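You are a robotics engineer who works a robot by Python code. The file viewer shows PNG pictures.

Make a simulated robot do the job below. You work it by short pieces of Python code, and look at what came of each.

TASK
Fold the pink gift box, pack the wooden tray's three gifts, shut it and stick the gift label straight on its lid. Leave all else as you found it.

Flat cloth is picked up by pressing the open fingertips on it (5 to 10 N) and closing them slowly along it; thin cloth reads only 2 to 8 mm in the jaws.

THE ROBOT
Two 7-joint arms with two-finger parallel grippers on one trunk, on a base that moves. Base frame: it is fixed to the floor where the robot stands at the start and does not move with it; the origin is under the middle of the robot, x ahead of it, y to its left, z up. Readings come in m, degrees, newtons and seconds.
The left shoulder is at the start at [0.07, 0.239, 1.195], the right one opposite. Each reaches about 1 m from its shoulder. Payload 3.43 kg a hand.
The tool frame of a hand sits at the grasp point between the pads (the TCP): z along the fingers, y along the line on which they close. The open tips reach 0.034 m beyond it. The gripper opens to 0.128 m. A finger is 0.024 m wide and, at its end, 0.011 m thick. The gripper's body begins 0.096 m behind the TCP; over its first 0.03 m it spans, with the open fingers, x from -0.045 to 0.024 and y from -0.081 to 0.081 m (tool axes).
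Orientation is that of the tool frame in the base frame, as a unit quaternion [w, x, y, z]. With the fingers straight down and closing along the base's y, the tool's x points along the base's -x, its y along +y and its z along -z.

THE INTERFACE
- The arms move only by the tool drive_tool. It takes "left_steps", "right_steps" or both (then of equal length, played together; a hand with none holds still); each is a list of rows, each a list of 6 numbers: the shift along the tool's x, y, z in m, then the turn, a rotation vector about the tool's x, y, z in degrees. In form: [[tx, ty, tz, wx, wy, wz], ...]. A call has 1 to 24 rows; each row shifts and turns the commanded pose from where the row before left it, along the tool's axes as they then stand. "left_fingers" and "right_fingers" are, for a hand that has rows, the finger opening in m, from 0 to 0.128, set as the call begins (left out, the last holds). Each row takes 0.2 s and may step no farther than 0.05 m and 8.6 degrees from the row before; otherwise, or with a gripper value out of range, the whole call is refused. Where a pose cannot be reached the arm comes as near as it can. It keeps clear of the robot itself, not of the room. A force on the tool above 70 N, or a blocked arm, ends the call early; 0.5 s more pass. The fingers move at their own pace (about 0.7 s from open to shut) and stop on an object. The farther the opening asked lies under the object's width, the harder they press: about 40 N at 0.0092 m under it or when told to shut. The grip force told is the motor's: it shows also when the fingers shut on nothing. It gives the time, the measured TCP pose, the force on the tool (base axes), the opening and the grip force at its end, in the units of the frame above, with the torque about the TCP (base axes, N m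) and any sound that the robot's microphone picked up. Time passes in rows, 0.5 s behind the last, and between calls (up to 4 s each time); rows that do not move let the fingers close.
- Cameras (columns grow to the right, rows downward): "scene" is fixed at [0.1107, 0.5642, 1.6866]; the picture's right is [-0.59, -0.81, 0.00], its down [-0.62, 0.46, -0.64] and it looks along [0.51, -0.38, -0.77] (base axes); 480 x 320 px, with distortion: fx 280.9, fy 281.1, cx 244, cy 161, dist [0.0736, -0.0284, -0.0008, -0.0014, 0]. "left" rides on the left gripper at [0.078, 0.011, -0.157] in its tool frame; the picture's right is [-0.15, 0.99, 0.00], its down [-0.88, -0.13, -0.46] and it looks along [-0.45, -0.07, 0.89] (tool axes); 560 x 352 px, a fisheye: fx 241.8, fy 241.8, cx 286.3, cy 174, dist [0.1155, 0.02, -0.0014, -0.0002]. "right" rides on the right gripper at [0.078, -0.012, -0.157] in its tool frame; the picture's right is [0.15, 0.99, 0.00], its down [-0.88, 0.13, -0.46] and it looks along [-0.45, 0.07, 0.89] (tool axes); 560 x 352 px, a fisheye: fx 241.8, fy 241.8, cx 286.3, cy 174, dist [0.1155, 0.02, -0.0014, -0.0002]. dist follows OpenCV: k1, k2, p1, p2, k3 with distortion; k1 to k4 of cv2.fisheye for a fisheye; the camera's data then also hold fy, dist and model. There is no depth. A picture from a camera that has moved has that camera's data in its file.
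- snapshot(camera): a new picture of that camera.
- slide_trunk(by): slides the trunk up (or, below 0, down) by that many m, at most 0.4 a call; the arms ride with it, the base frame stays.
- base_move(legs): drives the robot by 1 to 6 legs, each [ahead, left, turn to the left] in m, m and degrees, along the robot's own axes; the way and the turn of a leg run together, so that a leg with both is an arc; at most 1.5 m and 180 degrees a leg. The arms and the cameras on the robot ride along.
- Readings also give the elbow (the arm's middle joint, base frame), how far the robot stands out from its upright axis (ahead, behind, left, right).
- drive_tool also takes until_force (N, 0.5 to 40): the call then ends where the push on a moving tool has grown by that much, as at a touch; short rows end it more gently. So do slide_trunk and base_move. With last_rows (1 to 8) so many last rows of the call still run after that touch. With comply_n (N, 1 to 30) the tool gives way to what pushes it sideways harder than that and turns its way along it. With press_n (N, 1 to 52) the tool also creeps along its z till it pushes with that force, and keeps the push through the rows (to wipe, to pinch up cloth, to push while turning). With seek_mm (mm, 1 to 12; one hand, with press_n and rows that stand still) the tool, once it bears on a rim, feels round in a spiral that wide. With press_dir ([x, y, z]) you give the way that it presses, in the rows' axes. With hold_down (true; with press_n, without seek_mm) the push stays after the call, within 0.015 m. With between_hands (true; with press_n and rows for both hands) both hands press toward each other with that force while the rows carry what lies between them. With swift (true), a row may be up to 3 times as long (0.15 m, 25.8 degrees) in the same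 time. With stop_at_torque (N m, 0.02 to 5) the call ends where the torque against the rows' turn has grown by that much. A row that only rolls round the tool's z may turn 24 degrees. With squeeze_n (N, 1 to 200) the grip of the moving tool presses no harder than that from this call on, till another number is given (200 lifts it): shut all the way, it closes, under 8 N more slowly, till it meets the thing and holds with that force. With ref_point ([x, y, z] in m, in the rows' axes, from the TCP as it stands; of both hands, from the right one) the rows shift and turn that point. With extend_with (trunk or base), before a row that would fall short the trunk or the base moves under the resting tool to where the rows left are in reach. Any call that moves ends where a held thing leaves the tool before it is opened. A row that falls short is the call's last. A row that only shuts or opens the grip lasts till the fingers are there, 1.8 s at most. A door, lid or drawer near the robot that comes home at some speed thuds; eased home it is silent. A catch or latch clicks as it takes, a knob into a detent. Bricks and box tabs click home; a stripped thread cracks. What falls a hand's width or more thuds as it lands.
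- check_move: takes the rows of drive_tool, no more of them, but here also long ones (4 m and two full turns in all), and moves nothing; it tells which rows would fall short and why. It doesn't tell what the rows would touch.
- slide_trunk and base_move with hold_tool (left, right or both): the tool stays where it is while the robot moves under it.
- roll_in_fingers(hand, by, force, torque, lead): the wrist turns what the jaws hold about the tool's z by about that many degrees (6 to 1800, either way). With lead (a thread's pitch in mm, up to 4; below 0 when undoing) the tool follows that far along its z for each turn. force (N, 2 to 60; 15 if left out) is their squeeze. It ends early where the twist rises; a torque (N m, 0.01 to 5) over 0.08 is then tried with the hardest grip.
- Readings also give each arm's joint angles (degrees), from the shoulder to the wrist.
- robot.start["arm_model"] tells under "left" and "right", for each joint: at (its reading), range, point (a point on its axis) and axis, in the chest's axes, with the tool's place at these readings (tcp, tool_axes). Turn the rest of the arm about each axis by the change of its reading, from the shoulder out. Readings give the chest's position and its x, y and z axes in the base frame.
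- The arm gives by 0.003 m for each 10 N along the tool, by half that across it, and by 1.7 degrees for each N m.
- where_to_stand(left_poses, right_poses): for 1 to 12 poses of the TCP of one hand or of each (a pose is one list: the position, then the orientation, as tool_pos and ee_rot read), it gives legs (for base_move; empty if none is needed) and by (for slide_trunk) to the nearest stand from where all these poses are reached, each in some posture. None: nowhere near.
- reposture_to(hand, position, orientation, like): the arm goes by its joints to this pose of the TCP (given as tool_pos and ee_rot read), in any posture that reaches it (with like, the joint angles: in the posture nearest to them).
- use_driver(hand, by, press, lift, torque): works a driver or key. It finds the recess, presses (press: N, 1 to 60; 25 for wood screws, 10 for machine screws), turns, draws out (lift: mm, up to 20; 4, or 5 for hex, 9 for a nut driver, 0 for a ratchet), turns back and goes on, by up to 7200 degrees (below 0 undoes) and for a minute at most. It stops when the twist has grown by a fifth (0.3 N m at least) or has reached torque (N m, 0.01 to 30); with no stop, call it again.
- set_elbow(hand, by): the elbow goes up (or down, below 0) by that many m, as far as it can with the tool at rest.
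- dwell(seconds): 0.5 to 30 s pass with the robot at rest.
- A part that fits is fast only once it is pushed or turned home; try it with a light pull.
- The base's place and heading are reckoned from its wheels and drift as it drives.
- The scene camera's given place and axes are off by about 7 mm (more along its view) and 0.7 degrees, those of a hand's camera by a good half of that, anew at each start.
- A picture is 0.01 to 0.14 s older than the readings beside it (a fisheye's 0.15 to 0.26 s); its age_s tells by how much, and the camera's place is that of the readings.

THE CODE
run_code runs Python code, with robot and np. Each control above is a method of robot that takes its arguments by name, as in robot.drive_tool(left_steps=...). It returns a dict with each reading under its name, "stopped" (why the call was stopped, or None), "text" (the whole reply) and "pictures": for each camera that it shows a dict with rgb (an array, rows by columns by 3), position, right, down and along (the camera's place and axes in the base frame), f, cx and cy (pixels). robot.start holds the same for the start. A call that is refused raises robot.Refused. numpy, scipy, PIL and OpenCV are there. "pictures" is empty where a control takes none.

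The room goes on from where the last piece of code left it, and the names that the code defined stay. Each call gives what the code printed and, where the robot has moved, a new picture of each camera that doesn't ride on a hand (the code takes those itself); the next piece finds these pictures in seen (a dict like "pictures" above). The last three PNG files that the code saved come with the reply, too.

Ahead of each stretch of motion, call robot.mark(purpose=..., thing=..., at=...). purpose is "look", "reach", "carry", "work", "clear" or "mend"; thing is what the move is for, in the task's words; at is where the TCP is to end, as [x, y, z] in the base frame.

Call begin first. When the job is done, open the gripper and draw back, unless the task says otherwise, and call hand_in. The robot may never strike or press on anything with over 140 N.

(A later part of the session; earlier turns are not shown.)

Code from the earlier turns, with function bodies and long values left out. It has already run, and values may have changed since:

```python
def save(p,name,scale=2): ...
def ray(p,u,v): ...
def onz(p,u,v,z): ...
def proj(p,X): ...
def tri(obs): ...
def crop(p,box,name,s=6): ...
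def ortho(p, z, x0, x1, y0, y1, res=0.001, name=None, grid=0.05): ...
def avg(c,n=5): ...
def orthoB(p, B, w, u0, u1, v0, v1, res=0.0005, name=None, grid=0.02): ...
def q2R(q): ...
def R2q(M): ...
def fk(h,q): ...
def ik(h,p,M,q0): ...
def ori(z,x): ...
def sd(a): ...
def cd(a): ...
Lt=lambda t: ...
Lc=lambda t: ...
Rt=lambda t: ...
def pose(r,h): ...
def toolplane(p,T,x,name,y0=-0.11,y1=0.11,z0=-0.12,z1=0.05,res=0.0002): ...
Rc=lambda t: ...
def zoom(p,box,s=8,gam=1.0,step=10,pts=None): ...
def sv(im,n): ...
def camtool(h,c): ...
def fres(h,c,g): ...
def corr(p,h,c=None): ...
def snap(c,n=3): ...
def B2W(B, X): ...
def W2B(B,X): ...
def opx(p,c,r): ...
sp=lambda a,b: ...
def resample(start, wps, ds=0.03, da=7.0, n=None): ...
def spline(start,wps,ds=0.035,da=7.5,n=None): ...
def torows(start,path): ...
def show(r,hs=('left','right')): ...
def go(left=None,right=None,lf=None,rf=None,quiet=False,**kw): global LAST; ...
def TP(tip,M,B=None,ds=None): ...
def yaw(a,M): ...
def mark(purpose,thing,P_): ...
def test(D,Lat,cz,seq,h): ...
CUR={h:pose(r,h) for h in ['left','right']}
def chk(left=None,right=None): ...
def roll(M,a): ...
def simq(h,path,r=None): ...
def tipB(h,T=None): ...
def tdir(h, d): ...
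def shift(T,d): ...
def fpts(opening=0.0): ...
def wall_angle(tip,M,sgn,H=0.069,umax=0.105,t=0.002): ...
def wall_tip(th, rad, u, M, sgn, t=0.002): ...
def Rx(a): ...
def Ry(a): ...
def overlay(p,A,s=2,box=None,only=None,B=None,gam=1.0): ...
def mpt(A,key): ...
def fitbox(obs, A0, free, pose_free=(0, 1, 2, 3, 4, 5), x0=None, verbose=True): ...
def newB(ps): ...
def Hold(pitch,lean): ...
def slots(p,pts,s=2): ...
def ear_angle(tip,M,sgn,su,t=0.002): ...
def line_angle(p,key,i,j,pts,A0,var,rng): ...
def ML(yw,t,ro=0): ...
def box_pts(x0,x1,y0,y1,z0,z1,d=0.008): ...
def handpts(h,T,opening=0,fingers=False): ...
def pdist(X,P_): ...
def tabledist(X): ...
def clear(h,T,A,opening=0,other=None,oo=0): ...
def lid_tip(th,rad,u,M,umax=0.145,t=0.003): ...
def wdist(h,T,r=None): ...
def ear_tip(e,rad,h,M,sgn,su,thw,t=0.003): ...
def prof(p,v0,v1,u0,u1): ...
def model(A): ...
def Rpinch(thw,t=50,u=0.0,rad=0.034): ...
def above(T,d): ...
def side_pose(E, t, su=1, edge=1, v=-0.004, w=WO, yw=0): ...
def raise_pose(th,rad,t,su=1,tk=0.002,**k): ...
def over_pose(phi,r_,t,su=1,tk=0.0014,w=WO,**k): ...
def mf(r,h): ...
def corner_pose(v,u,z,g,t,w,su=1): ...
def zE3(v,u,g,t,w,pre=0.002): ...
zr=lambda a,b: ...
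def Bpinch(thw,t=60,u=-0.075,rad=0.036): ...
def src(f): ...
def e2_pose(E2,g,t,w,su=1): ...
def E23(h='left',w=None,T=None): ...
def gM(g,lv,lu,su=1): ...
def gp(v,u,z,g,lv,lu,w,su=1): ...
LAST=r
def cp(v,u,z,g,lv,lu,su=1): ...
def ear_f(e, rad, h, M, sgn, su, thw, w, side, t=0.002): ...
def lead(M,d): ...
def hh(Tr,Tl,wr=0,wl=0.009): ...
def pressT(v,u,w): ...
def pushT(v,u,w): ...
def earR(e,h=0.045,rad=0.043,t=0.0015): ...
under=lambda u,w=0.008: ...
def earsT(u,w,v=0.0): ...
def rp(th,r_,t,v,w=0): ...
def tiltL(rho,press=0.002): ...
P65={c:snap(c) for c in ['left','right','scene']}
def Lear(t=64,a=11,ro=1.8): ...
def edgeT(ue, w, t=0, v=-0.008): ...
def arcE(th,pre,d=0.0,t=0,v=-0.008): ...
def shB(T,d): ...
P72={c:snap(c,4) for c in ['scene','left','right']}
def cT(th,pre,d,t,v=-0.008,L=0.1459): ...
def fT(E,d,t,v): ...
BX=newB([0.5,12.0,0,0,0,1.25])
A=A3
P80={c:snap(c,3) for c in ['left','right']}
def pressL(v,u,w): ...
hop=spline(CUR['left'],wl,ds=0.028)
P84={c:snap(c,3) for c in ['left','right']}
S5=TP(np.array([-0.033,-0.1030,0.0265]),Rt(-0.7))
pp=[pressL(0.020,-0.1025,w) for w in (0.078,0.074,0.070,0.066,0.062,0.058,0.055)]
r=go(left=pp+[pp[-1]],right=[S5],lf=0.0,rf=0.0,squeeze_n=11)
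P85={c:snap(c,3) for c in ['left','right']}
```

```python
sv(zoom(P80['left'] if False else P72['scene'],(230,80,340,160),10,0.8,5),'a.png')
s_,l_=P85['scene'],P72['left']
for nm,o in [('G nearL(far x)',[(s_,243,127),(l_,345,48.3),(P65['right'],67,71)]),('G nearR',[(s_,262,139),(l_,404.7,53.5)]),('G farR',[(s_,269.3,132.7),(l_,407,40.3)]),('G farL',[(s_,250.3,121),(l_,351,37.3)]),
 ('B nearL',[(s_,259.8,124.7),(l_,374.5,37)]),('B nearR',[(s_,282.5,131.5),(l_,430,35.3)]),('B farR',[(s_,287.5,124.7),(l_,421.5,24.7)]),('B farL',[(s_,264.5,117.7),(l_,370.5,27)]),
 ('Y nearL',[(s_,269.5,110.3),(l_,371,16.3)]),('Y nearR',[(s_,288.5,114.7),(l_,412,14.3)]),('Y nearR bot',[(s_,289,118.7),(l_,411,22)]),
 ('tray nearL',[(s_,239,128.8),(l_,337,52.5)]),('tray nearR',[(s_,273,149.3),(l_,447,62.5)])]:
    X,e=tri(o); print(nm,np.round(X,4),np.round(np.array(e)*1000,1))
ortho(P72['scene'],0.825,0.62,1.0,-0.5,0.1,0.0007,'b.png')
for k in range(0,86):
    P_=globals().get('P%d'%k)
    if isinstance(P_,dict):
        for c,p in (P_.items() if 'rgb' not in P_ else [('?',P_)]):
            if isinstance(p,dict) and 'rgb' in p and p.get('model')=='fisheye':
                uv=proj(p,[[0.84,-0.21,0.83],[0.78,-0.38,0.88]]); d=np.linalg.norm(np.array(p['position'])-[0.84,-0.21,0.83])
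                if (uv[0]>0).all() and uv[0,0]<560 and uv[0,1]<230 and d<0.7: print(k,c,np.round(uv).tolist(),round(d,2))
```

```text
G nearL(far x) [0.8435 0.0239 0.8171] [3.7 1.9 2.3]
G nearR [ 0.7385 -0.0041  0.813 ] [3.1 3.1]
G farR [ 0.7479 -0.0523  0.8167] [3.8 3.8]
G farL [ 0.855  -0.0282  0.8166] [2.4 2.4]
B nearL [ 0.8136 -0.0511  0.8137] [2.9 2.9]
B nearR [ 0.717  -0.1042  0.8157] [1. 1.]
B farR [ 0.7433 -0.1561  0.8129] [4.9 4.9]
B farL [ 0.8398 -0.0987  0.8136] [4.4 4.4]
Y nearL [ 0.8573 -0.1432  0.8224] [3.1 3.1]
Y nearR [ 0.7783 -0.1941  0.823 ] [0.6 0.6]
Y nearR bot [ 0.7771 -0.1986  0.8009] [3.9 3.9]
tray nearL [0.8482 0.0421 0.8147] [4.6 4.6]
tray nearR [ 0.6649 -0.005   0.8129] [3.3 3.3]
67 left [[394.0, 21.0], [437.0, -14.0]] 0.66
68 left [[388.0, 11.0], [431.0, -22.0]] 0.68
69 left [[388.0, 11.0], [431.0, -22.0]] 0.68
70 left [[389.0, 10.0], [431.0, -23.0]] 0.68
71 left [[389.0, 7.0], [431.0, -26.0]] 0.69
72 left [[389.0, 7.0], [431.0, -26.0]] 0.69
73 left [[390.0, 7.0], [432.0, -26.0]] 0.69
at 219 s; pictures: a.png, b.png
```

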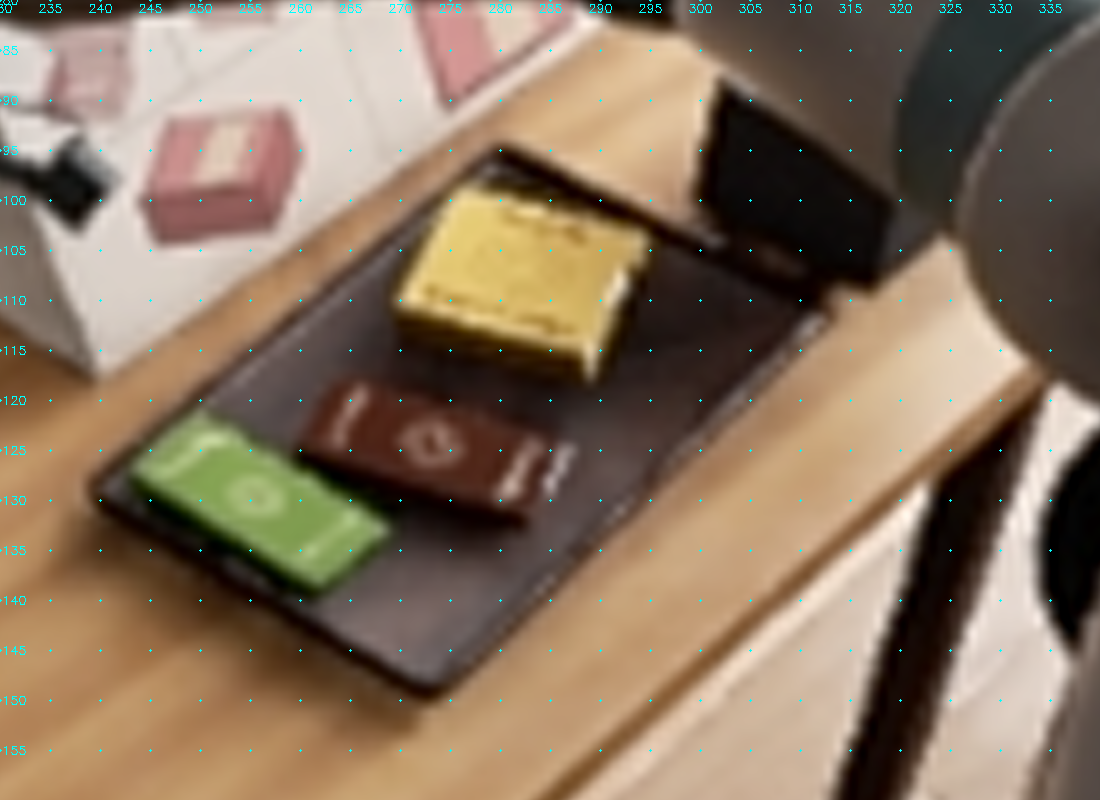

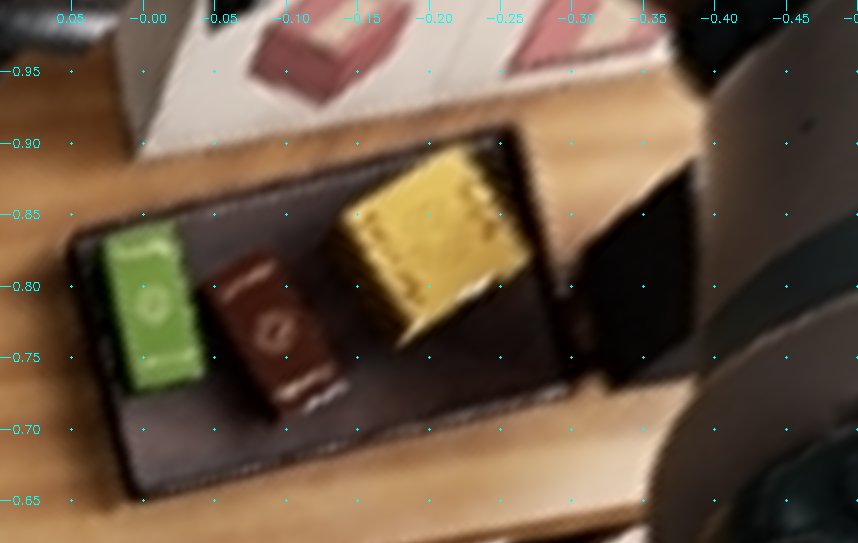

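```python
for h in ('left','right'): print(h,[j['range'] for j in robot.start['arm_model'][h]['joints']] if 'joints' in robot.start['arm_model'][h] else robot.start['arm_model'][h].keys())
HL=np.array([0.0688,0,0.0693])
def lidax(b): return np.array([-cd(b),0,sd(b)]),np.array([-sd(b),0,-cd(b)])
def wingT(su,om,b,g=25,st=0.074,ht=0.046,cam=1,back=0.0,HLx=None):
    s_,n_=lidax(b); U=np.array([0,su,0.]); eh=U*cd(om)+n_*sd(om)
    z=-(s_*cd(g)+eh*sd(g)); x=cam*(s_*sd(g)-eh*cd(g))
    return TP((HL if HLx is None else HLx)+U*0.0965+s_*st+eh*ht-z*back,ori(z,x))
for h,su in (('left',1),('right',-1)):
  for cam in (1,-1):
    print('==',h,cam)
    wps=[shB(CUR[h],[0,0,0.06]),wingT(su,0,90,cam=cam,back=0.06),wingT(su,0,90,cam=cam),wingT(su,45,90,cam=cam),wingT(su,92,90,cam=cam),wingT(su,92,70,cam=cam),wingT(su,92,52,cam=cam)]
    simq(h,spline(CUR[h],wps))
```

```text
left dict_keys(['at', 'range', 'point', 'axis', 'slides', 'tcp', 'tool_axes'])
right dict_keys(['at', 'range', 'point', 'axis', 'slides', 'tcp', 'tool_axes'])
== left 1
2 [ 49.  24. -54. 103.  77. -49. 157.] 0.0 elb [-0.26  0.39  0.15]
5 [ 63.  30. -53.  95.  92. -70. 147.] 0.0 elb [-0.23  0.44  0.24]
8 [ 75.  32. -57.  81.  96. -90. 133.] 0.0 elb [-0.22  0.45  0.31]
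11 [ 74.  29. -61.  80.  91. -91. 132.] 0.0 elb [-0.21  0.43  0.3 ]
14 [ 71.  33. -61.  94.  83. -85. 162.] 0.0 elb [-0.23  0.46  0.29]
17 [  47.   15.  -22.  105.   50. -112.  169.] 17.7 elb [-0.25  0.34  0.13]
20 [  34.   -3.  -11.  117.   16. -112.  169.] 50.5 elb [-0.29  0.21  0.06]
23 [  30.  -20.   -9.  118.  -18. -112.  169.] 46.5 elb [-0.32  0.08  0.06]
26 [  24.  -20.  -11.  127.  -19. -112.  169.] 21.8 elb [-0.35  0.08  0.04]
29 [  2. -20. -13. 134. -14. -74. 169.] 12.8 elb [-0.5   0.06 -0.01]
== left -1
2 [ 41.  20. -48. 106.  66. -46. 169.] 0.0 elb [-0.29  0.36  0.1 ]
5 [ 25. -14.  -8. 112.  40. -90. 169.] 0.0 elb [-0.35  0.13  0.03]
8 [  28.  -20.    4.  112.   33. -101.  169.] 41.1 elb [-0.33  0.09  0.05]
11 [  36.  -20.   14.  109.   27. -112.  169.] 89.8 elb [-0.28  0.1   0.09]
14 [  40.  -20.   21.  106.   18. -112.  169.] 133.3 elb [-0.26  0.1   0.1 ]
17 [  48.  -20.   29.   99.    4. -112.  169.] 174.1 elb [-0.23  0.11  0.14]
20 [123. -20. 144.  96. -90. -75. 169.] 57.3 elb [-0.2   0.12  0.59]
23 [124. -20. 144. 103. -83. -74. 169.] 103.9 elb [-0.2   0.12  0.6 ]
26 [117. -20. 144. 103. -76. -77. 169.] 117.3 elb [-0.18  0.12  0.55]
29 [116. -20. 144. 114. -65. -83. 169.] 139.1 elb [-0.18  0.12  0.55]
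32 [115. -20. 144. 123. -56. -89. 169.] 169.8 elb [-0.17  0.12  0.55]
35 [114. -20. 144. 130. -50. -96. 169.] 213.7 elb [-0.17  0.12  0.53]
38 [ 112.  -20.  144.  137.  -46. -104.  169.] 256.4 elb [-0.16  0.12  0.52]
41 [ 106.  -20.  144.  137.  -45. -112.  169.] 215.0 elb [-0.15  0.12  0.48]
43 [ 102.  -20.  144.  133.  -44. -112.  169.] 200.1 elb [-0.15  0.12  0.46]
== right 1
2 [ 77.  32. -74. 106. -96. 100. -94.] 0.0 elb [-0.13 -0.43  0.32]
5 [ 78.  35. -70. 101. -90. 100. -80.] 0.0 elb [-0.13 -0.45  0.33]
8 [ 79.  38. -66.  94. -86.  98. -68.] 0.0 elb [-0.14 -0.47  0.34]
11 [ 78.  40. -63.  90. -84.  95. -53.] 0.0 elb [-0.15 -0.49  0.34]
14 [ 76.  42. -62.  91. -84.  89. -38.] 0.0 elb [-0.16 -0.5   0.33]
17 [ 72.  43. -63.  99. -93.  82. -20.] 0.0 elb [-0.17 -0.5   0.3 ]
20 [  71.   44.  -64.  110. -104.   82.   12.] 0.0 elb [-0.18 -0.51  0.3 ]
23 [  70.   41.  -65.  117. -115.   89.   41.] 0.0 elb [-0.17 -0.49  0.29]
26 [  71.   34.  -66.  118. -123.  100.   68.] 0.0 elb [-0.14 -0.44  0.29]
29 [  69.   30.  -70.  125. -135.  108.   87.] 0.0 elb [-0.13 -0.41  0.27]
32 [  81.   29. -106.  136. -161.  106.  114.] 0.0 elb [-0.12 -0.4   0.32]
33 [  96.   15. -134.  136. -161.  105.  142.] 0.0 elb [-0.09 -0.31  0.42]
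== right -1
2 [  77.   33.  -76.  109.  -99.   99. -109.] 0.0 elb [-0.13 -0.43  0.32]
5 [  79.   37.  -72.  109.  -97.   95. -135.] 0.0 elb [-0.14 -0.46  0.34]
8 [  80.   41.  -69.  104.  -93.   91. -165.] 0.0 elb [-0.16 -0.49  0.35]
11 [ 108.   46. -109.  110.  -90.   60. -169.] 55.5 elb [-0.18 -0.52  0.49]
14 [ 128.   38. -144.  116. -103.   25. -169.] 83.6 elb [-0.2  -0.48  0.59]
17 [ 124.   34. -144.  113.  -93.   24. -169.] 46.9 elb [-0.18 -0.46  0.58]
20 [ 107.   45. -115.  110.  -90.   50. -164.] 0.0 elb [-0.18 -0.51  0.48]
23 [ 108.   41. -115.  117. -104.   56. -126.] 0.0 elb [-0.17 -0.49  0.49]
26 [ 107.   34. -114.  118. -110.   67.  -96.] 0.0 elb [-0.14 -0.44  0.49]
29 [ 105.   28. -114.  125. -122.   78.  -69.] 0.0 elb [-0.12 -0.4   0.49]
32 [  96.   22. -124.  136. -154.   99.  -49.] 0.0 elb [-0.1  -0.36  0.42]
33 [  96.   15. -134.  136. -161.  105.  -38.] 0.0 elb [-0.09 -0.31  0.42]
at 219 s; pictures: none, as the robot has not moved
```

```python
am=robot.start['arm_model']; print(am['left']['range'],am['right']['range'])
def simres(h,path,dz=0,q0=None,r=None):
    r=r or LAST; q=np.array(r[h+'_joint angles'] if q0 is None else q0,float); c=np.array(r['chest position'])+[0,0,dz]; Am=np.array(r['chest axes']).T
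    Q=[];E=[]
    for p in path:
        q,e=ik(h,Am.T@(p[0]-c),Am.T@p[1],q); Q.append(q.copy()); E.append(e)
    return np.array(Q),np.array(E)
BXs=BX
def wingpath(h,su,cam,g=25,bend=52):
    pre=[shB(CUR[h],[0,0,0.06])]
    if cam==-1 and h=='left': pre+=[TP(np.array([0.0,0.15,0.2]),Lt(30))]
    if h=='right': pre=[TP(np.array([0.0,0.0,0.15]),Rt(0))]
    a=spline(CUR[h],pre+[wingT(su,0,90,g,cam=cam,back=0.06)])
    b=spline(a[-1],[wingT(su,0,90,g,cam=cam),wingT(su,45,90,g,cam=cam),wingT(su,92,90,g,cam=cam),wingT(su,92,70,g,cam=cam),wingT(su,92,bend,g,cam=cam)])
    return a,b
for dv,du,dz in [(0,0,0),(0,0,0.15),(0.06,-0.03,0),(0.06,-0.03,0.12),(0.10,-0.05,0),(0.10,-0.05,0.1)]:
    BX=BXs; BX=newB([dv*1000,du*1000,0,0,0,0]); print('---',dv,du,dz,np.round(BX[0],3))
    for h,su,cam in (('left',1,-1),('right',-1,1),('right',-1,-1)):
        a,b=wingpath(h,su,cam); Q,E=simres(h,a+b,dz); n=len(a)
        print(h,cam,'err',round(E[n:].max(),1),'start',np.round(Q[n+1]),'end',np.round(Q[-1]),'maxq6',round(np.abs(Q[n:,5]).max()))
BX=BXs
```

```text
[[-66.0, 170.0], [-23.0, 147.0], [-147.0, 147.0], [2.0, 144.0], [-164.0, 164.0], [-115.0, 115.0], [-172.0, 172.0]] [[-66.0, 170.0], [-23.0, 147.0], [-147.0, 147.0], [2.0, 144.0], [-164.0, 164.0], [-115.0, 115.0], [-172.0, 172.0]]
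--- 0 0 0 [0.696 0.441 0.803]
left -1 err 0.0 start [ 71.  28. -56.  80.  87. -94. -47.] end [ 50.  29. -79. 133.  -6. -98.  78.] maxq6 110
right 1 err 0.0 start [ 71.  40. -60.  92. -90.  87. -36.] end [  96.   15. -134.  136. -161.  105.  142.] maxq6 111
right -1 err 77.8 start [ 123.   35. -144.  113. -103.   23. -169.] end [  96.   15. -134.  136. -161.  105.  -38.] maxq6 105
--- 0 0 0.15 [0.696 0.441 0.803]
left -1 err 0.0 start [ 62.  28. -63.  75.  83. -81. -55.] end [ 30.  28. -74. 117. -24. -78.  78.] maxq6 98
right 1 err 18.4 start [ 57.  38. -60.  87. -99.  78. -43.] end [  84.    6. -144.  118. -161.  101.  152.] maxq6 104
right -1 err 59.8 start [ 105.   33. -144.  104. -113.   16. -169.] end [  84.    6. -144.  118. -161.  101.  -28.] maxq6 101
--- 0.06 -0.03 0 [0.763 0.443 0.803]
left -1 err 0.0 start [ 76.  20. -60.  63.  87. -91. -55.] end [ 55.  24. -79. 122.  -3. -93.  79.] maxq6 103
right 1 err 1.7 start [ 74.  38. -61.  77. -89.  88. -47.] end [ 105.   15. -144.  130. -161.   90.  147.] maxq6 103
right -1 err 95.4 start [ 120.   36. -144.  106. -107.   21. -169.] end [ 105.   15. -144.  129. -161.   90.  -33.] maxq6 91
--- 0.06 -0.03 0.12 [0.763 0.443 0.803]
left -1 err 0.0 start [ 69.  19. -64.  59.  85. -82. -61.] end [ 41.  23. -78. 111. -16. -80.  79.] maxq6 95
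right 1 err 20.9 start [ 64.  36. -61.  73. -94.  80. -53.] end [  91.   12. -144.  116. -161.   91.  147.] maxq6 97
right -1 err 80.7 start [ 107.   34. -144.   99. -114.   15. -169.] end [  91.   12. -144.  116. -161.   91.  -33.] maxq6 91
--- 0.1 -0.05 0 [0.808 0.444 0.803]
left -1 err 0.0 start [ 80.  12. -62.  47.  87. -90. -62.] end [ 58.  21. -80. 114.  -0. -89.  80.] maxq6 98
right 1 err 6.3 start [ 76.  34. -61.  64. -88.  89. -56.] end [ 106.   19. -144.  124. -161.   83.  142.] maxq6 98
right -1 err 106.7 start [ 118.   36. -144.  101. -109.   19. -169.] end [ 106.   19. -144.  124. -161.   83.  -38.] maxq6 85
--- 0.1 -0.05 0.1 [0.808 0.444 0.803]
left -1 err 0.0 start [ 74.  11. -65.  43.  86. -83. -67.] end [ 47.  20. -80. 105. -11. -79.  81.] maxq6 91
right 1 err 21.7 start [ 68.  33. -62.  62. -92.  83. -61.] end [  95.   15. -144.  114. -161.   84.  143.] maxq6 93
right -1 err 94.4 start [ 108.   35. -144.   95. -115.   14. -169.] end [  95.   15. -144.  114. -161.   84.  -37.] maxq6 84
at 219 s; pictures: none, as the robot has not moved
```

```python
BXs=BX; Bn=newB([60,-70,0,0,0,0])
A.update(oR=90,iR=180,aR=90,FR=90,BR=90,F=88,B=90.5)
Rn=shB(CUR['right'],[0.060,-0.070,0.0005])
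up=[pressL(0.020,-0.1025,0.068),pressL(0.019,-0.100,0.084)]
w1=[pressL(0.008,-0.060,0.105),TP(np.array([-0.01,0.02,0.15]),yaw(25,Lc(55))),TP(np.array([0.0,0.10,0.20]),yaw(0,ori([0,-sd(32),-cd(32)],[-1,0,0])))]
BX=Bn; Lw=wingT(1,10,90,25,cam=-1,back=0.085); BX=BXs
lp=up+spline(up[-1],w1+[Lw],ds=0.035,da=8.2)
rp_=[CUR['right']]*4+spline(CUR['right'],[Rn],n=7)
print(len(lp),len(rp_))
for i,T in enumerate(lp):
    k=min(i,len(rp_)-1); f=max(0,k-3)/7; BX=BXs; BX=newB([60*f,-70*f,0,0,0,0])
    if i%2==0 or i==len(lp)-1: print(i,np.round(tipB('left',T)*1000),clear('left',T,A,0.03,rp_[k],0.009))
BX=BXs
simq('left',lp); chk(left=lp,right=rp_)
```

```text
30 11
0 [  21. -106.   79.] body: F 6 lid 16 iL 20 | fing: oR 0 iR 0 BR 7 | hands 2
2 [ 12. -73. 110.] body: lid 25 wL 35 F 37 | fing: lid 29 iR 35 oR 40 | hands 7
4 [-15.   5. 140.] body: wL 49 tuck 64 lid 66 | fing: lid 55 F 68 tuck 72 | hands 18
6 [-35.  59. 157.] body: wL 83 tuck 100 lid 112 | fing: lid 75 F 78 wL 81 | hands 70
8 [-51.  94. 169.] body: wL 107 tuck 125 lid 143 | fing: iL 84 oL 84 wL 85 | hands 112
10 [-68. 126. 178.] body: wL 132 tuck 152 lid 169 | fing: wL 96 oL 97 F 99 | hands 142
12 [-68. 136. 185.] body: wL 139 tuck 151 lid 168 | fing: wL 96 oL 107 F 109 | hands 148
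14 [-67. 146. 190.] body: tuck 145 wL 150 lid 168 | fing: wL 99 lid 115 tuck 117 | hands 154
16 [-66. 155. 194.] body: tuck 141 wL 160 lid 172 | fing: wL 103 lid 119 tuck 120 | hands 162
18 [-62. 165. 198.] body: tuck 144 wL 168 lid 181 | fing: wL 105 lid 124 tuck 125 | hands 172
20 [-56. 175. 203.] body: tuck 154 wL 174 lid 191 | fing: wL 101 lid 127 tuck 128 | hands 181
22 [-41. 181. 208.] body: tuck 160 wL 174 lid 193 | fing: wL 85 lid 123 tuck 124 | hands 186
24 [-18. 182. 212.] body: tuck 157 wL 175 lid 190 | fing: wL 65 lid 111 tuck 112 | hands 189
26 [  9. 181. 216.] body: tuck 150 wL 178 lid 186 | fing: wL 50 lid 93 tuck 95 | hands 190
28 [ 39. 179. 219.] body: tuck 143 wL 179 lid 183 | fing: wL 49 lid 79 tuck 80 | hands 192
29 [ 55. 177. 220.] body: tuck 140 wL 178 lid 181 | fing: wL 49 tuck 75 lid 75 | hands 194
2 [ 41.  26. -52. 103.  80. -40. 149.] 0.0 elb [-0.31  0.4   0.11]
5 [ 44.  30. -40. 116.  70. -69. 169.] 0.0 elb [-0.3   0.44  0.14]
8 [ 49.  32. -40. 110.  83. -72. 140.] 0.0 elb [-0.29  0.45  0.17]
11 [ 54.  32. -41. 104.  90. -80. 114.] 0.0 elb [-0.27  0.45  0.2 ]
14 [ 59.  31. -43. 100.  93. -87.  90.] 0.0 elb [-0.25  0.45  0.22]
17 [ 64.  30. -45.  97.  93. -93.  68.] 0.0 elb [-0.23  0.44  0.25]
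20 [ 68.  29. -47.  95.  91. -97.  45.] 0.0 elb [-0.22  0.44  0.27]
23 [ 71.  27. -48.  89.  90. -99.  18.] 0.0 elb [-0.21  0.42  0.29]
26 [ 74.  24. -51.  81.  87. -99. -10.] 0.0 elb [-0.19  0.4   0.31]
29 [ 78.  20. -53.  71.  84. -97. -39.] 0.0 elb [-0.17  0.38  0.33]
every row is in reach
at 219 s; pictures: scene
```

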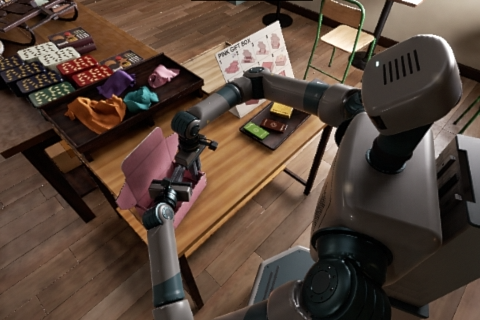

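```python
w1=[pressL(0.016,-0.060,0.092),TP(np.array([0.0,0.02,0.125]),yaw(10,Lc(62))),TP(np.array([0.01,0.09,0.18]),yaw(-25,Lc(42))),TP(np.array([0.06,0.11,0.21]),ori([0.0,-sd(28),-cd(28)],[-1,0,0]))]
lp=up+spline(up[-1],w1+[Lw],ds=0.035,da=8.2)
print(len(lp))
ok=True
for i,T in enumerate(lp):
    k=min(i,len(rp_)-1); f=max(0,k-3)/7; BX=BXs; BX=newB([60*f,-70*f,0,0,0,0])
    if i<8 or i%3==0 or i==len(lp)-1: print(i,np.round(tipB('left',T)*1000),clear('left',T,A,0.0,rp_[k],0.009))
BX=BXs
simq('left',lp)
```

```text
30
0 [  21. -106.   79.] body: F 6 lid 16 iL 20 | fing: iR 0 oR 1 BR 6 | hands 14
1 [  20. -103.   95.] body: lid 17 F 22 B 32 | fing: iR 13 oR 14 BR 20 | hands 14
2 [ 18. -70. 101.] body: lid 19 F 28 wL 29 | fing: iR 36 lid 38 oR 42 | hands 25
3 [ 10. -35. 108.] body: wL 18 lid 18 tuck 32 | fing: lid 45 B 55 F 68 | hands 28
4 [ -7.  10. 117.] body: wL 17 lid 44 tuck 48 | fing: lid 62 F 64 iL 68 | hands 40
5 [-17.  44. 127.] body: wL 21 lid 65 tuck 67 | fing: F 64 iL 65 oL 68 | hands 66
6 [-23.  71. 139.] body: wL 40 tuck 78 lid 80 | fing: wL 61 iL 63 oL 66 | hands 91
7 [-29.  97. 152.] body: wL 62 tuck 87 lid 96 | fing: wL 60 oL 72 iL 72 | hands 115
9 [-42. 142. 175.] body: wL 98 tuck 103 lid 124 | fing: wL 72 oL 104 lid 106 | hands 157
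12 [-41. 171. 190.] body: tuck 117 wL 127 lid 146 | fing: wL 80 lid 118 tuck 121 | hands 184
15 [-24. 177. 201.] body: tuck 125 wL 152 lid 158 | fing: wL 68 lid 107 tuck 109 | hands 193
18 [ -5. 180. 208.] body: tuck 129 wL 168 lid 172 | fing: wL 59 lid 95 tuck 97 | hands 198
21 [ 11. 181. 213.] body: tuck 134 wL 174 lid 180 | fing: wL 53 lid 88 tuck 89 | hands 199
24 [ 26. 182. 217.] body: tuck 140 wL 178 lid 183 | fing: wL 49 lid 83 tuck 83 | hands 198
27 [ 43. 180. 220.] body: tuck 142 wL 179 lid 183 | fing: wL 50 tuck 77 lid 78 | hands 198
29 [ 55. 177. 220.] body: tuck 140 wL 178 lid 181 | fing: wL 48 tuck 74 lid 74 | hands 198
2 [ 41.  26. -52. 102.  82. -39. 146.] 0.0 elb [-0.31  0.4   0.11]
5 [ 50.  34. -50. 100.  98. -59. 136.] 0.0 elb [-0.29  0.46  0.17]
8 [ 64.  30. -53.  84. 107. -85. 119.] 0.0 elb [-0.23  0.44  0.24]
11 [ 73.  26. -56.  75. 106. -99. 101.] 0.0 elb [-0.2   0.41  0.29]
14 [  75.   26.  -56.   76.  101. -100.   80.] 0.0 elb [-0.19  0.41  0.31]
17 [ 76.  26. -56.  79.  95. -98.  59.] 0.0 elb [-0.19  0.41  0.32]
20 [ 76.  26. -56.  80.  92. -96.  37.] 0.0 elb [-0.19  0.41  0.32]
23 [ 78.  25. -56.  77.  91. -96.  12.] 0.0 elb [-0.18  0.4   0.33]
26 [ 79.  23. -57.  74.  89. -96. -14.] 0.0 elb [-0.18  0.39  0.34]
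29 [ 80.  22. -58.  71.  88. -94. -39.] 0.0 elb [-0.17  0.38  0.34]
at 219 s; pictures: none, as the robot has not moved
```

```python
mark('carry','pink gift box',Rn)
r=go(left=lp[:11],right=rp_)
BX=Bn; show(r,['right'])
P86={c:snap(c,3) for c in ['left','right','scene']}
sv(overlay(P86['left'],A,2,gam=0.6),'a.png'); sv(overlay(P86['right'],A,2,gam=0.7),'b.png'); sv(overlay(P86['scene'],A,8,(115,95,245,225)),'c.png')
```

```text
t 221.7 stopped: None
left tip(v,u,w) [ 10.4  92.1 181.2] z [-0.28 -0.6  -0.75] F [-0.6 -0.3  0. ] M [ 0.01  0.   -0.01] w 0.0 31.0 q [ 71.  27. -56.  77. 108. -98. 109.] err [-0.2  1.   0.2] 0.2
right tip(v,u,w) [  27.8 -173.4   27.9] z [-0.   -0.01 -1.  ] F [-1.   1.   2.9] M [ 0.11 -0.14  0.05] w 0.0088 12.1 q [  73.   37.  -78.   99. -104.   93. -115.] err [ 0.8 -0.6  0.9] 0.3
  | left joints allow a turn about the tool's z of: [280.0, -70.0]
  | right joints allow a turn about the tool's z of: [290.0, -50.0]
  | stops so far: 1, the hardest at 73 N
t 221.7 stopped: None
right tip(v,u,w) [ -32.2 -103.4   27.9] z [-0.   -0.01 -1.  ] F [-1.   1.   2.9] M [ 0.11 -0.14  0.05] w 0.0088 12.1 q [  73.   37.  -78.   99. -104.   93. -115.] err [ 0.8 -0.6  0.9] 0.3
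  | left joints allow a turn about the tool's z of: [280.0, -70.0]
  | right joints allow a turn about the tool's z of: [290.0, -50.0]
  | stops so far: 1, the hardest at 73 N
at 222 s; pictures: scene, a.png, b.png, c.png
```

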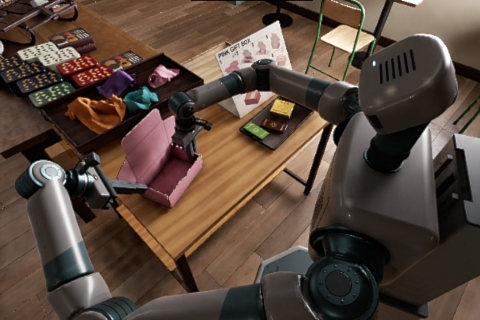

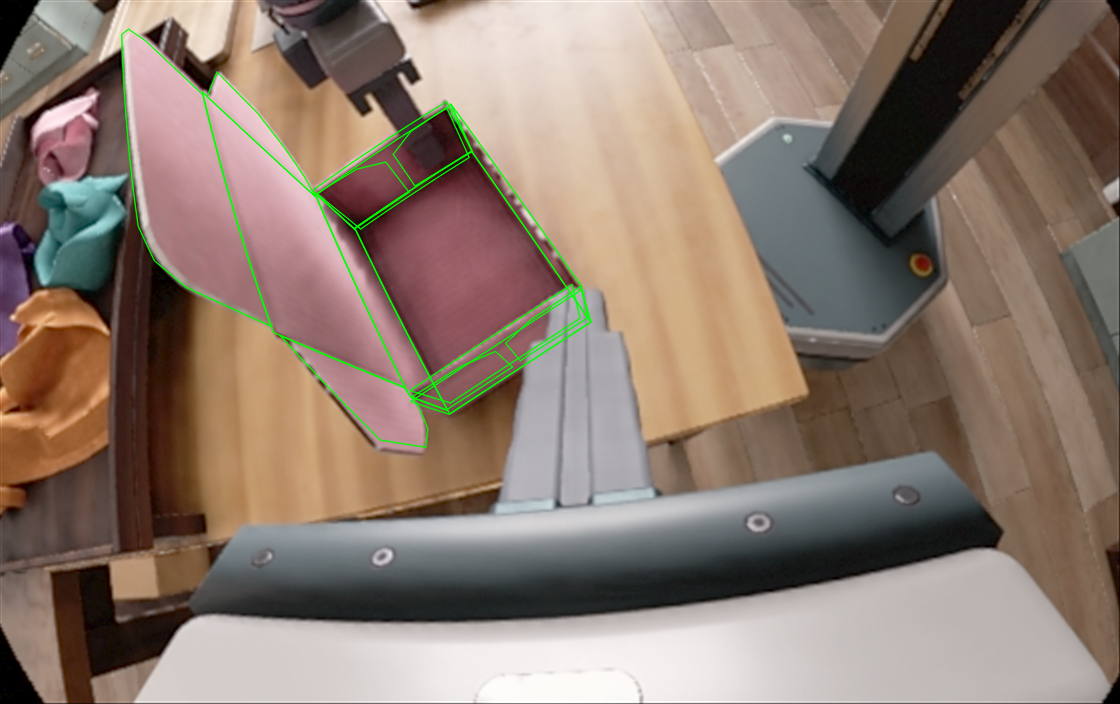

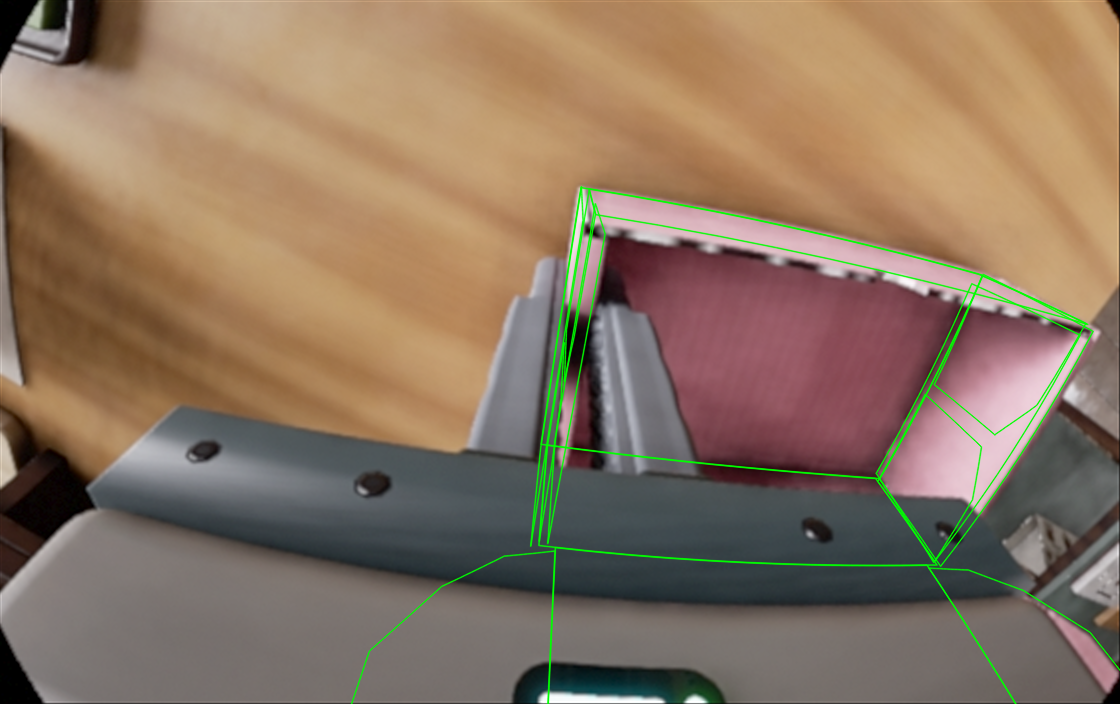

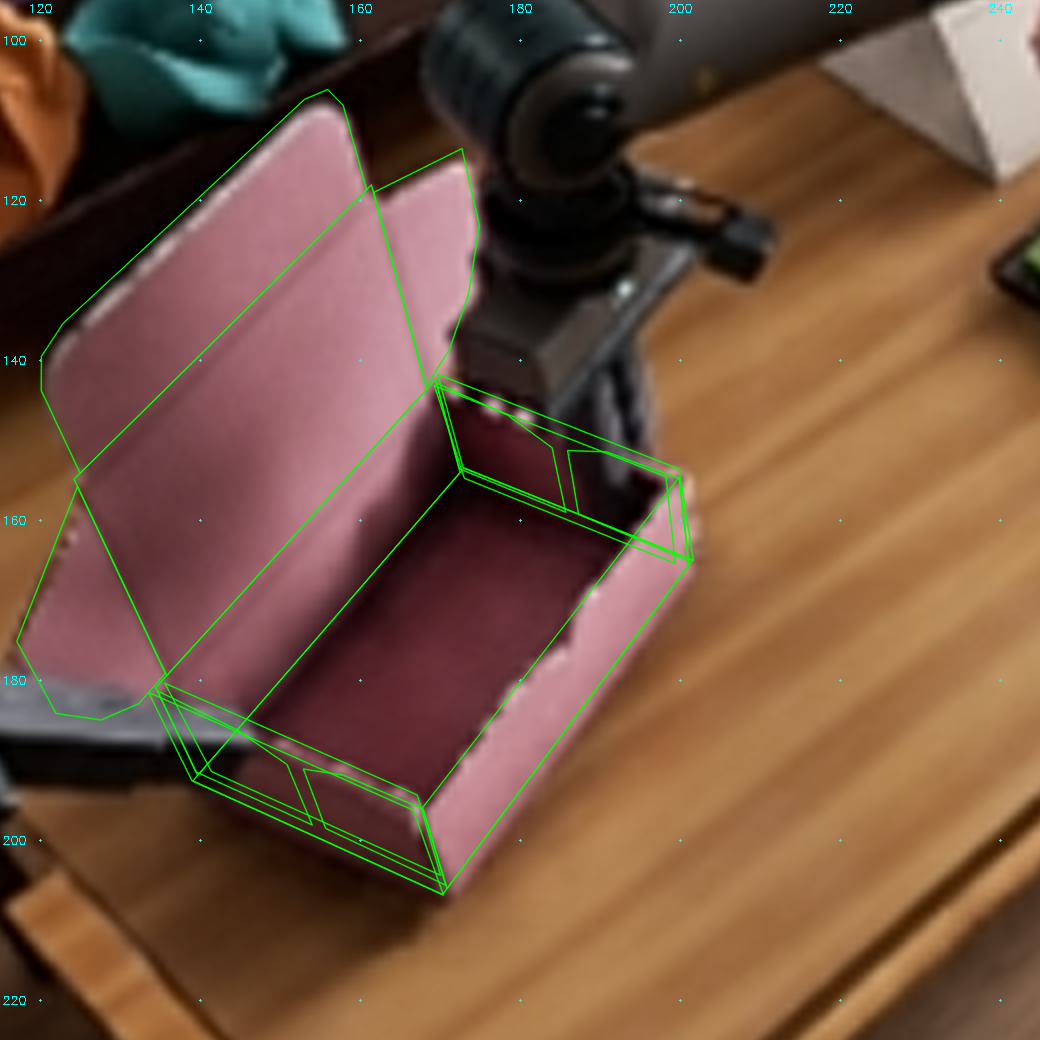

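```python
def GT(c,hd,z,tilt=8):
    f=np.array([cd(hd),sd(hd),0.]); zz=f*sd(tilt)+np.array([0,0,-cd(tilt)]); M=ori(zz,-f*cd(tilt)+np.array([0,0,-sd(tilt)]))
    return (np.array([c[0],c[1],z])-0.034*zz,M)
Gh=GT((0.790,-0.016),14,0.885)
wr=[TP(np.array([-0.033,-0.103,0.06]),Rt(0)),TP(np.array([-0.036,-0.112,0.098]),Rt(0)),GT((0.80,0.18),22,0.925,4),GT((0.787,0.02),15,0.915,8),Gh]
pth=spline(CUR['right'],wr,ds=0.034)
print(len(pth),len(lp[11:]))
for T in pth[:6]: print(np.round(tipB('right',T)*1000),clear('right',T,A,0.03))
chk(left=lp[11:],right=pth)
mark('reach','green gift bar',Gh)
r=go(left=lp[11:],right=pth,rf=0.03,lf=0.03)
P87={c:snap(c,4) for c in ['left','right','scene']}
sv(overlay(P87['left'],A,2,gam=0.6),'a.png'); sv(zoom(P87['right'],(0,0,560,260),2,0.6,20),'b.png'); sv(overlay(P87['scene'],A,8,(115,95,245,225)),'c.png')
```

```text
12 19
[ -33. -103.   60.] body: tuck 54 lid 54 wR 54 | fing: oR 10 iR 12 FR 14 | 
[ -35. -110.   95.] body: tuck 56 lid 60 wR 62 | fing: iR 25 oR 28 FR 30 | 
[ -43. -126.  107.] body: tuck 65 lid 74 wR 77 | fing: iR 37 oR 38 FR 41 | 
[ -59. -155.  116.] body: tuck 81 lid 93 wR 96 | fing: oR 51 F 53 iR 54 | 
[ -79. -189.  121.] body: tuck 104 lid 115 wR 117 | fing: oR 76 F 79 FR 80 | 
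[ -96. -219.  122.] body: tuck 131 wR 139 lid 140 | fing: oR 102 F 106 FR 106 | 
every row is in reach
t 226.6 stopped: None
left tip(v,u,w) [ 54.4 178.4 219.3] z [ 0.08 -0.42 -0.9 ] F [ 0.   0.9 -0.9] M [-0.02 -0.04  0.01] w 0.03 0.0 q [ 80.  23. -57.  74.  88. -94. -37.] err [-0.3  1.3 -1.1] 0.4
right tip(v,u,w) [-189.9 -380.1   82.2] z [ 0.13 -0.04 -0.99] F [ 0.5 -0.1 -0.1] M [ 0.    0.01 -0.01] w 0.0304 0.0 q [  66.   85.  -72.  131. -103.   84. -114.] err [ 1.6 -1.8  0.2] 0.4
  | left joints allow a turn about the tool's z of: [130.0, -210.0]
  | right joints allow a turn about the tool's z of: [280.0, -50.0]
  | stops so far: 1, the hardest at 73 N
at 227 s; pictures: scene, a.png, b.png, c.png
```

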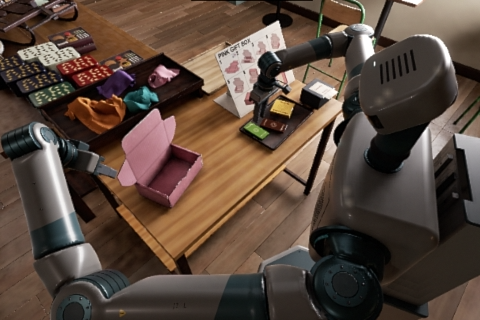

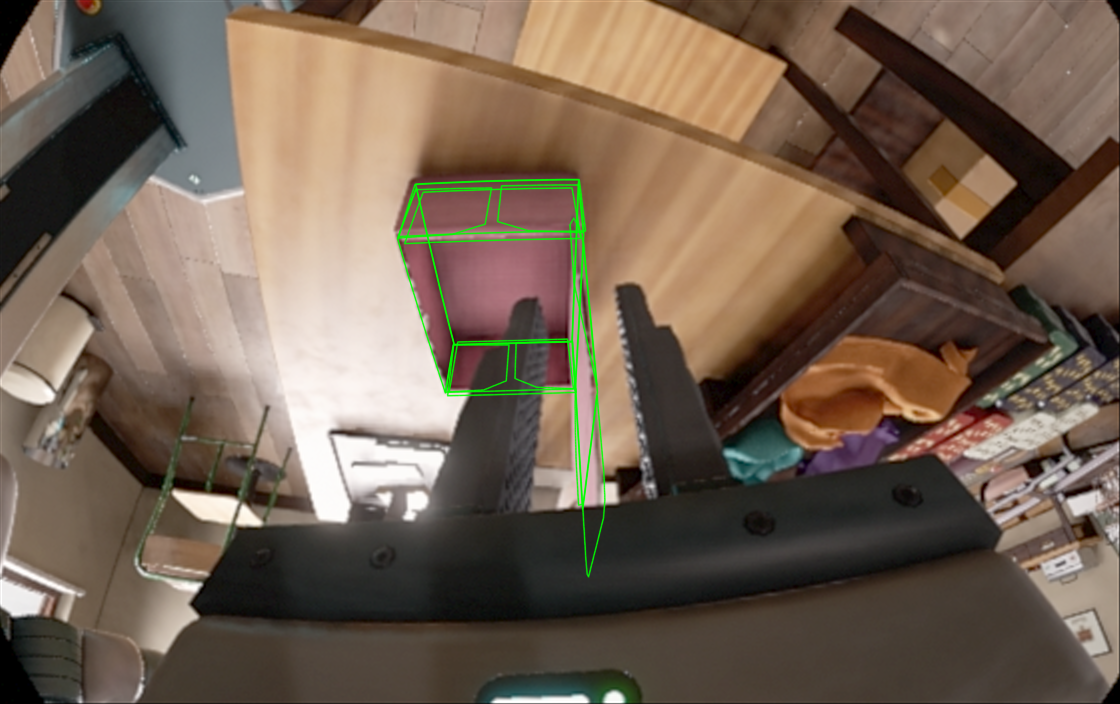

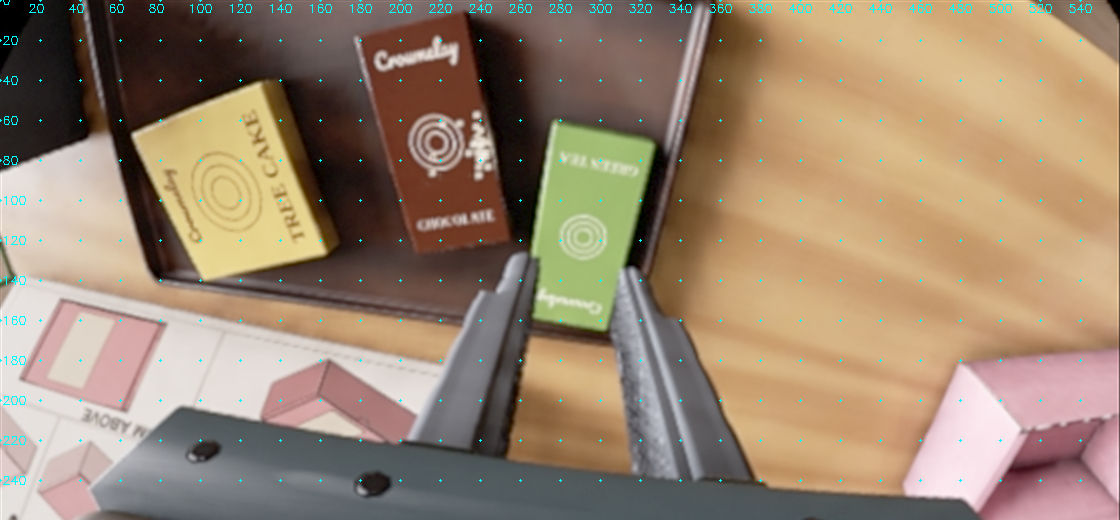

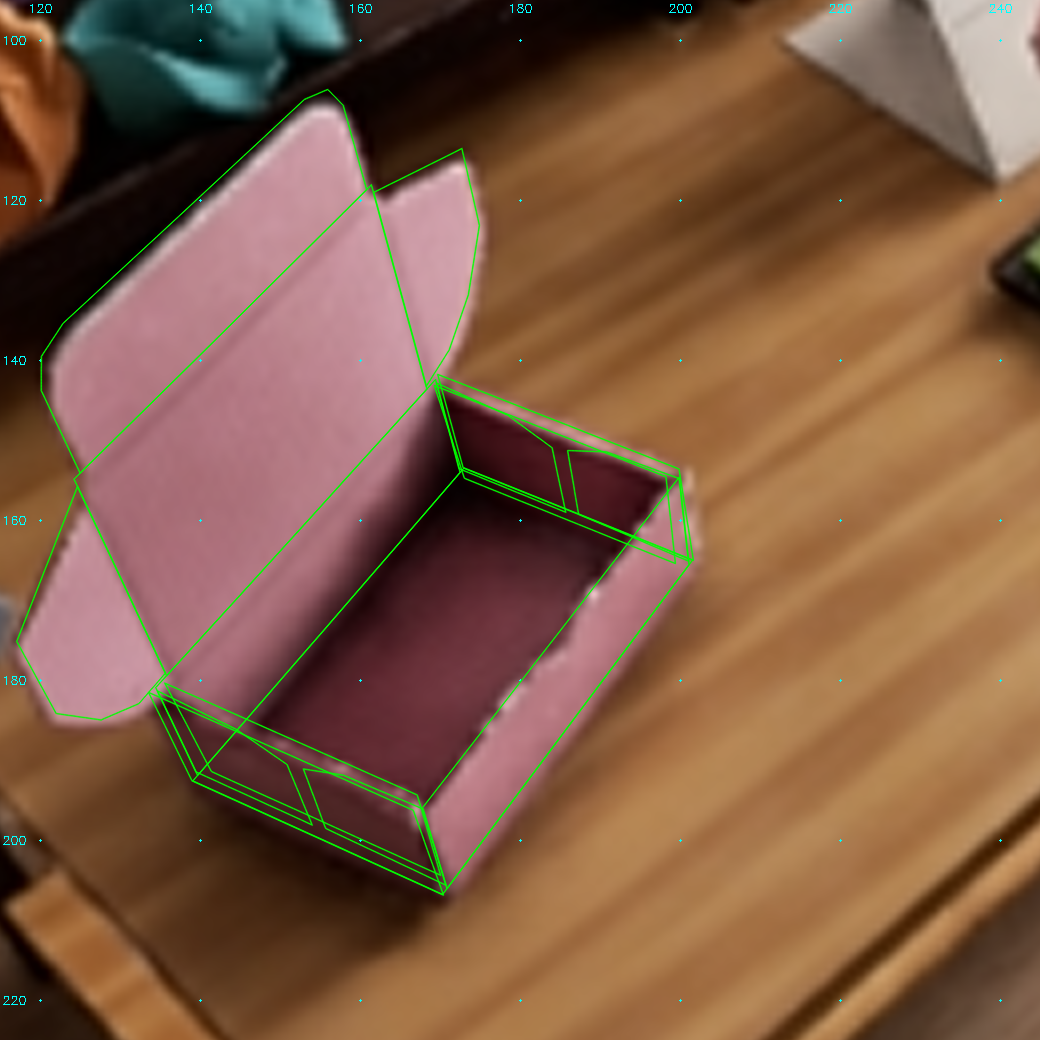

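```python
sv(zoom(P87['right'],(170,0,370,180),6,0.5,10),'a.png'); sv(zoom(P87['right'],(40,20,200,160),7,0.5,10),'b.png'); sv(zoom(P65['right'],(0,0,140,120),8,0.45,10),'c.png')
```

```text
at 227 s; pictures: a.png, b.png, c.png
```

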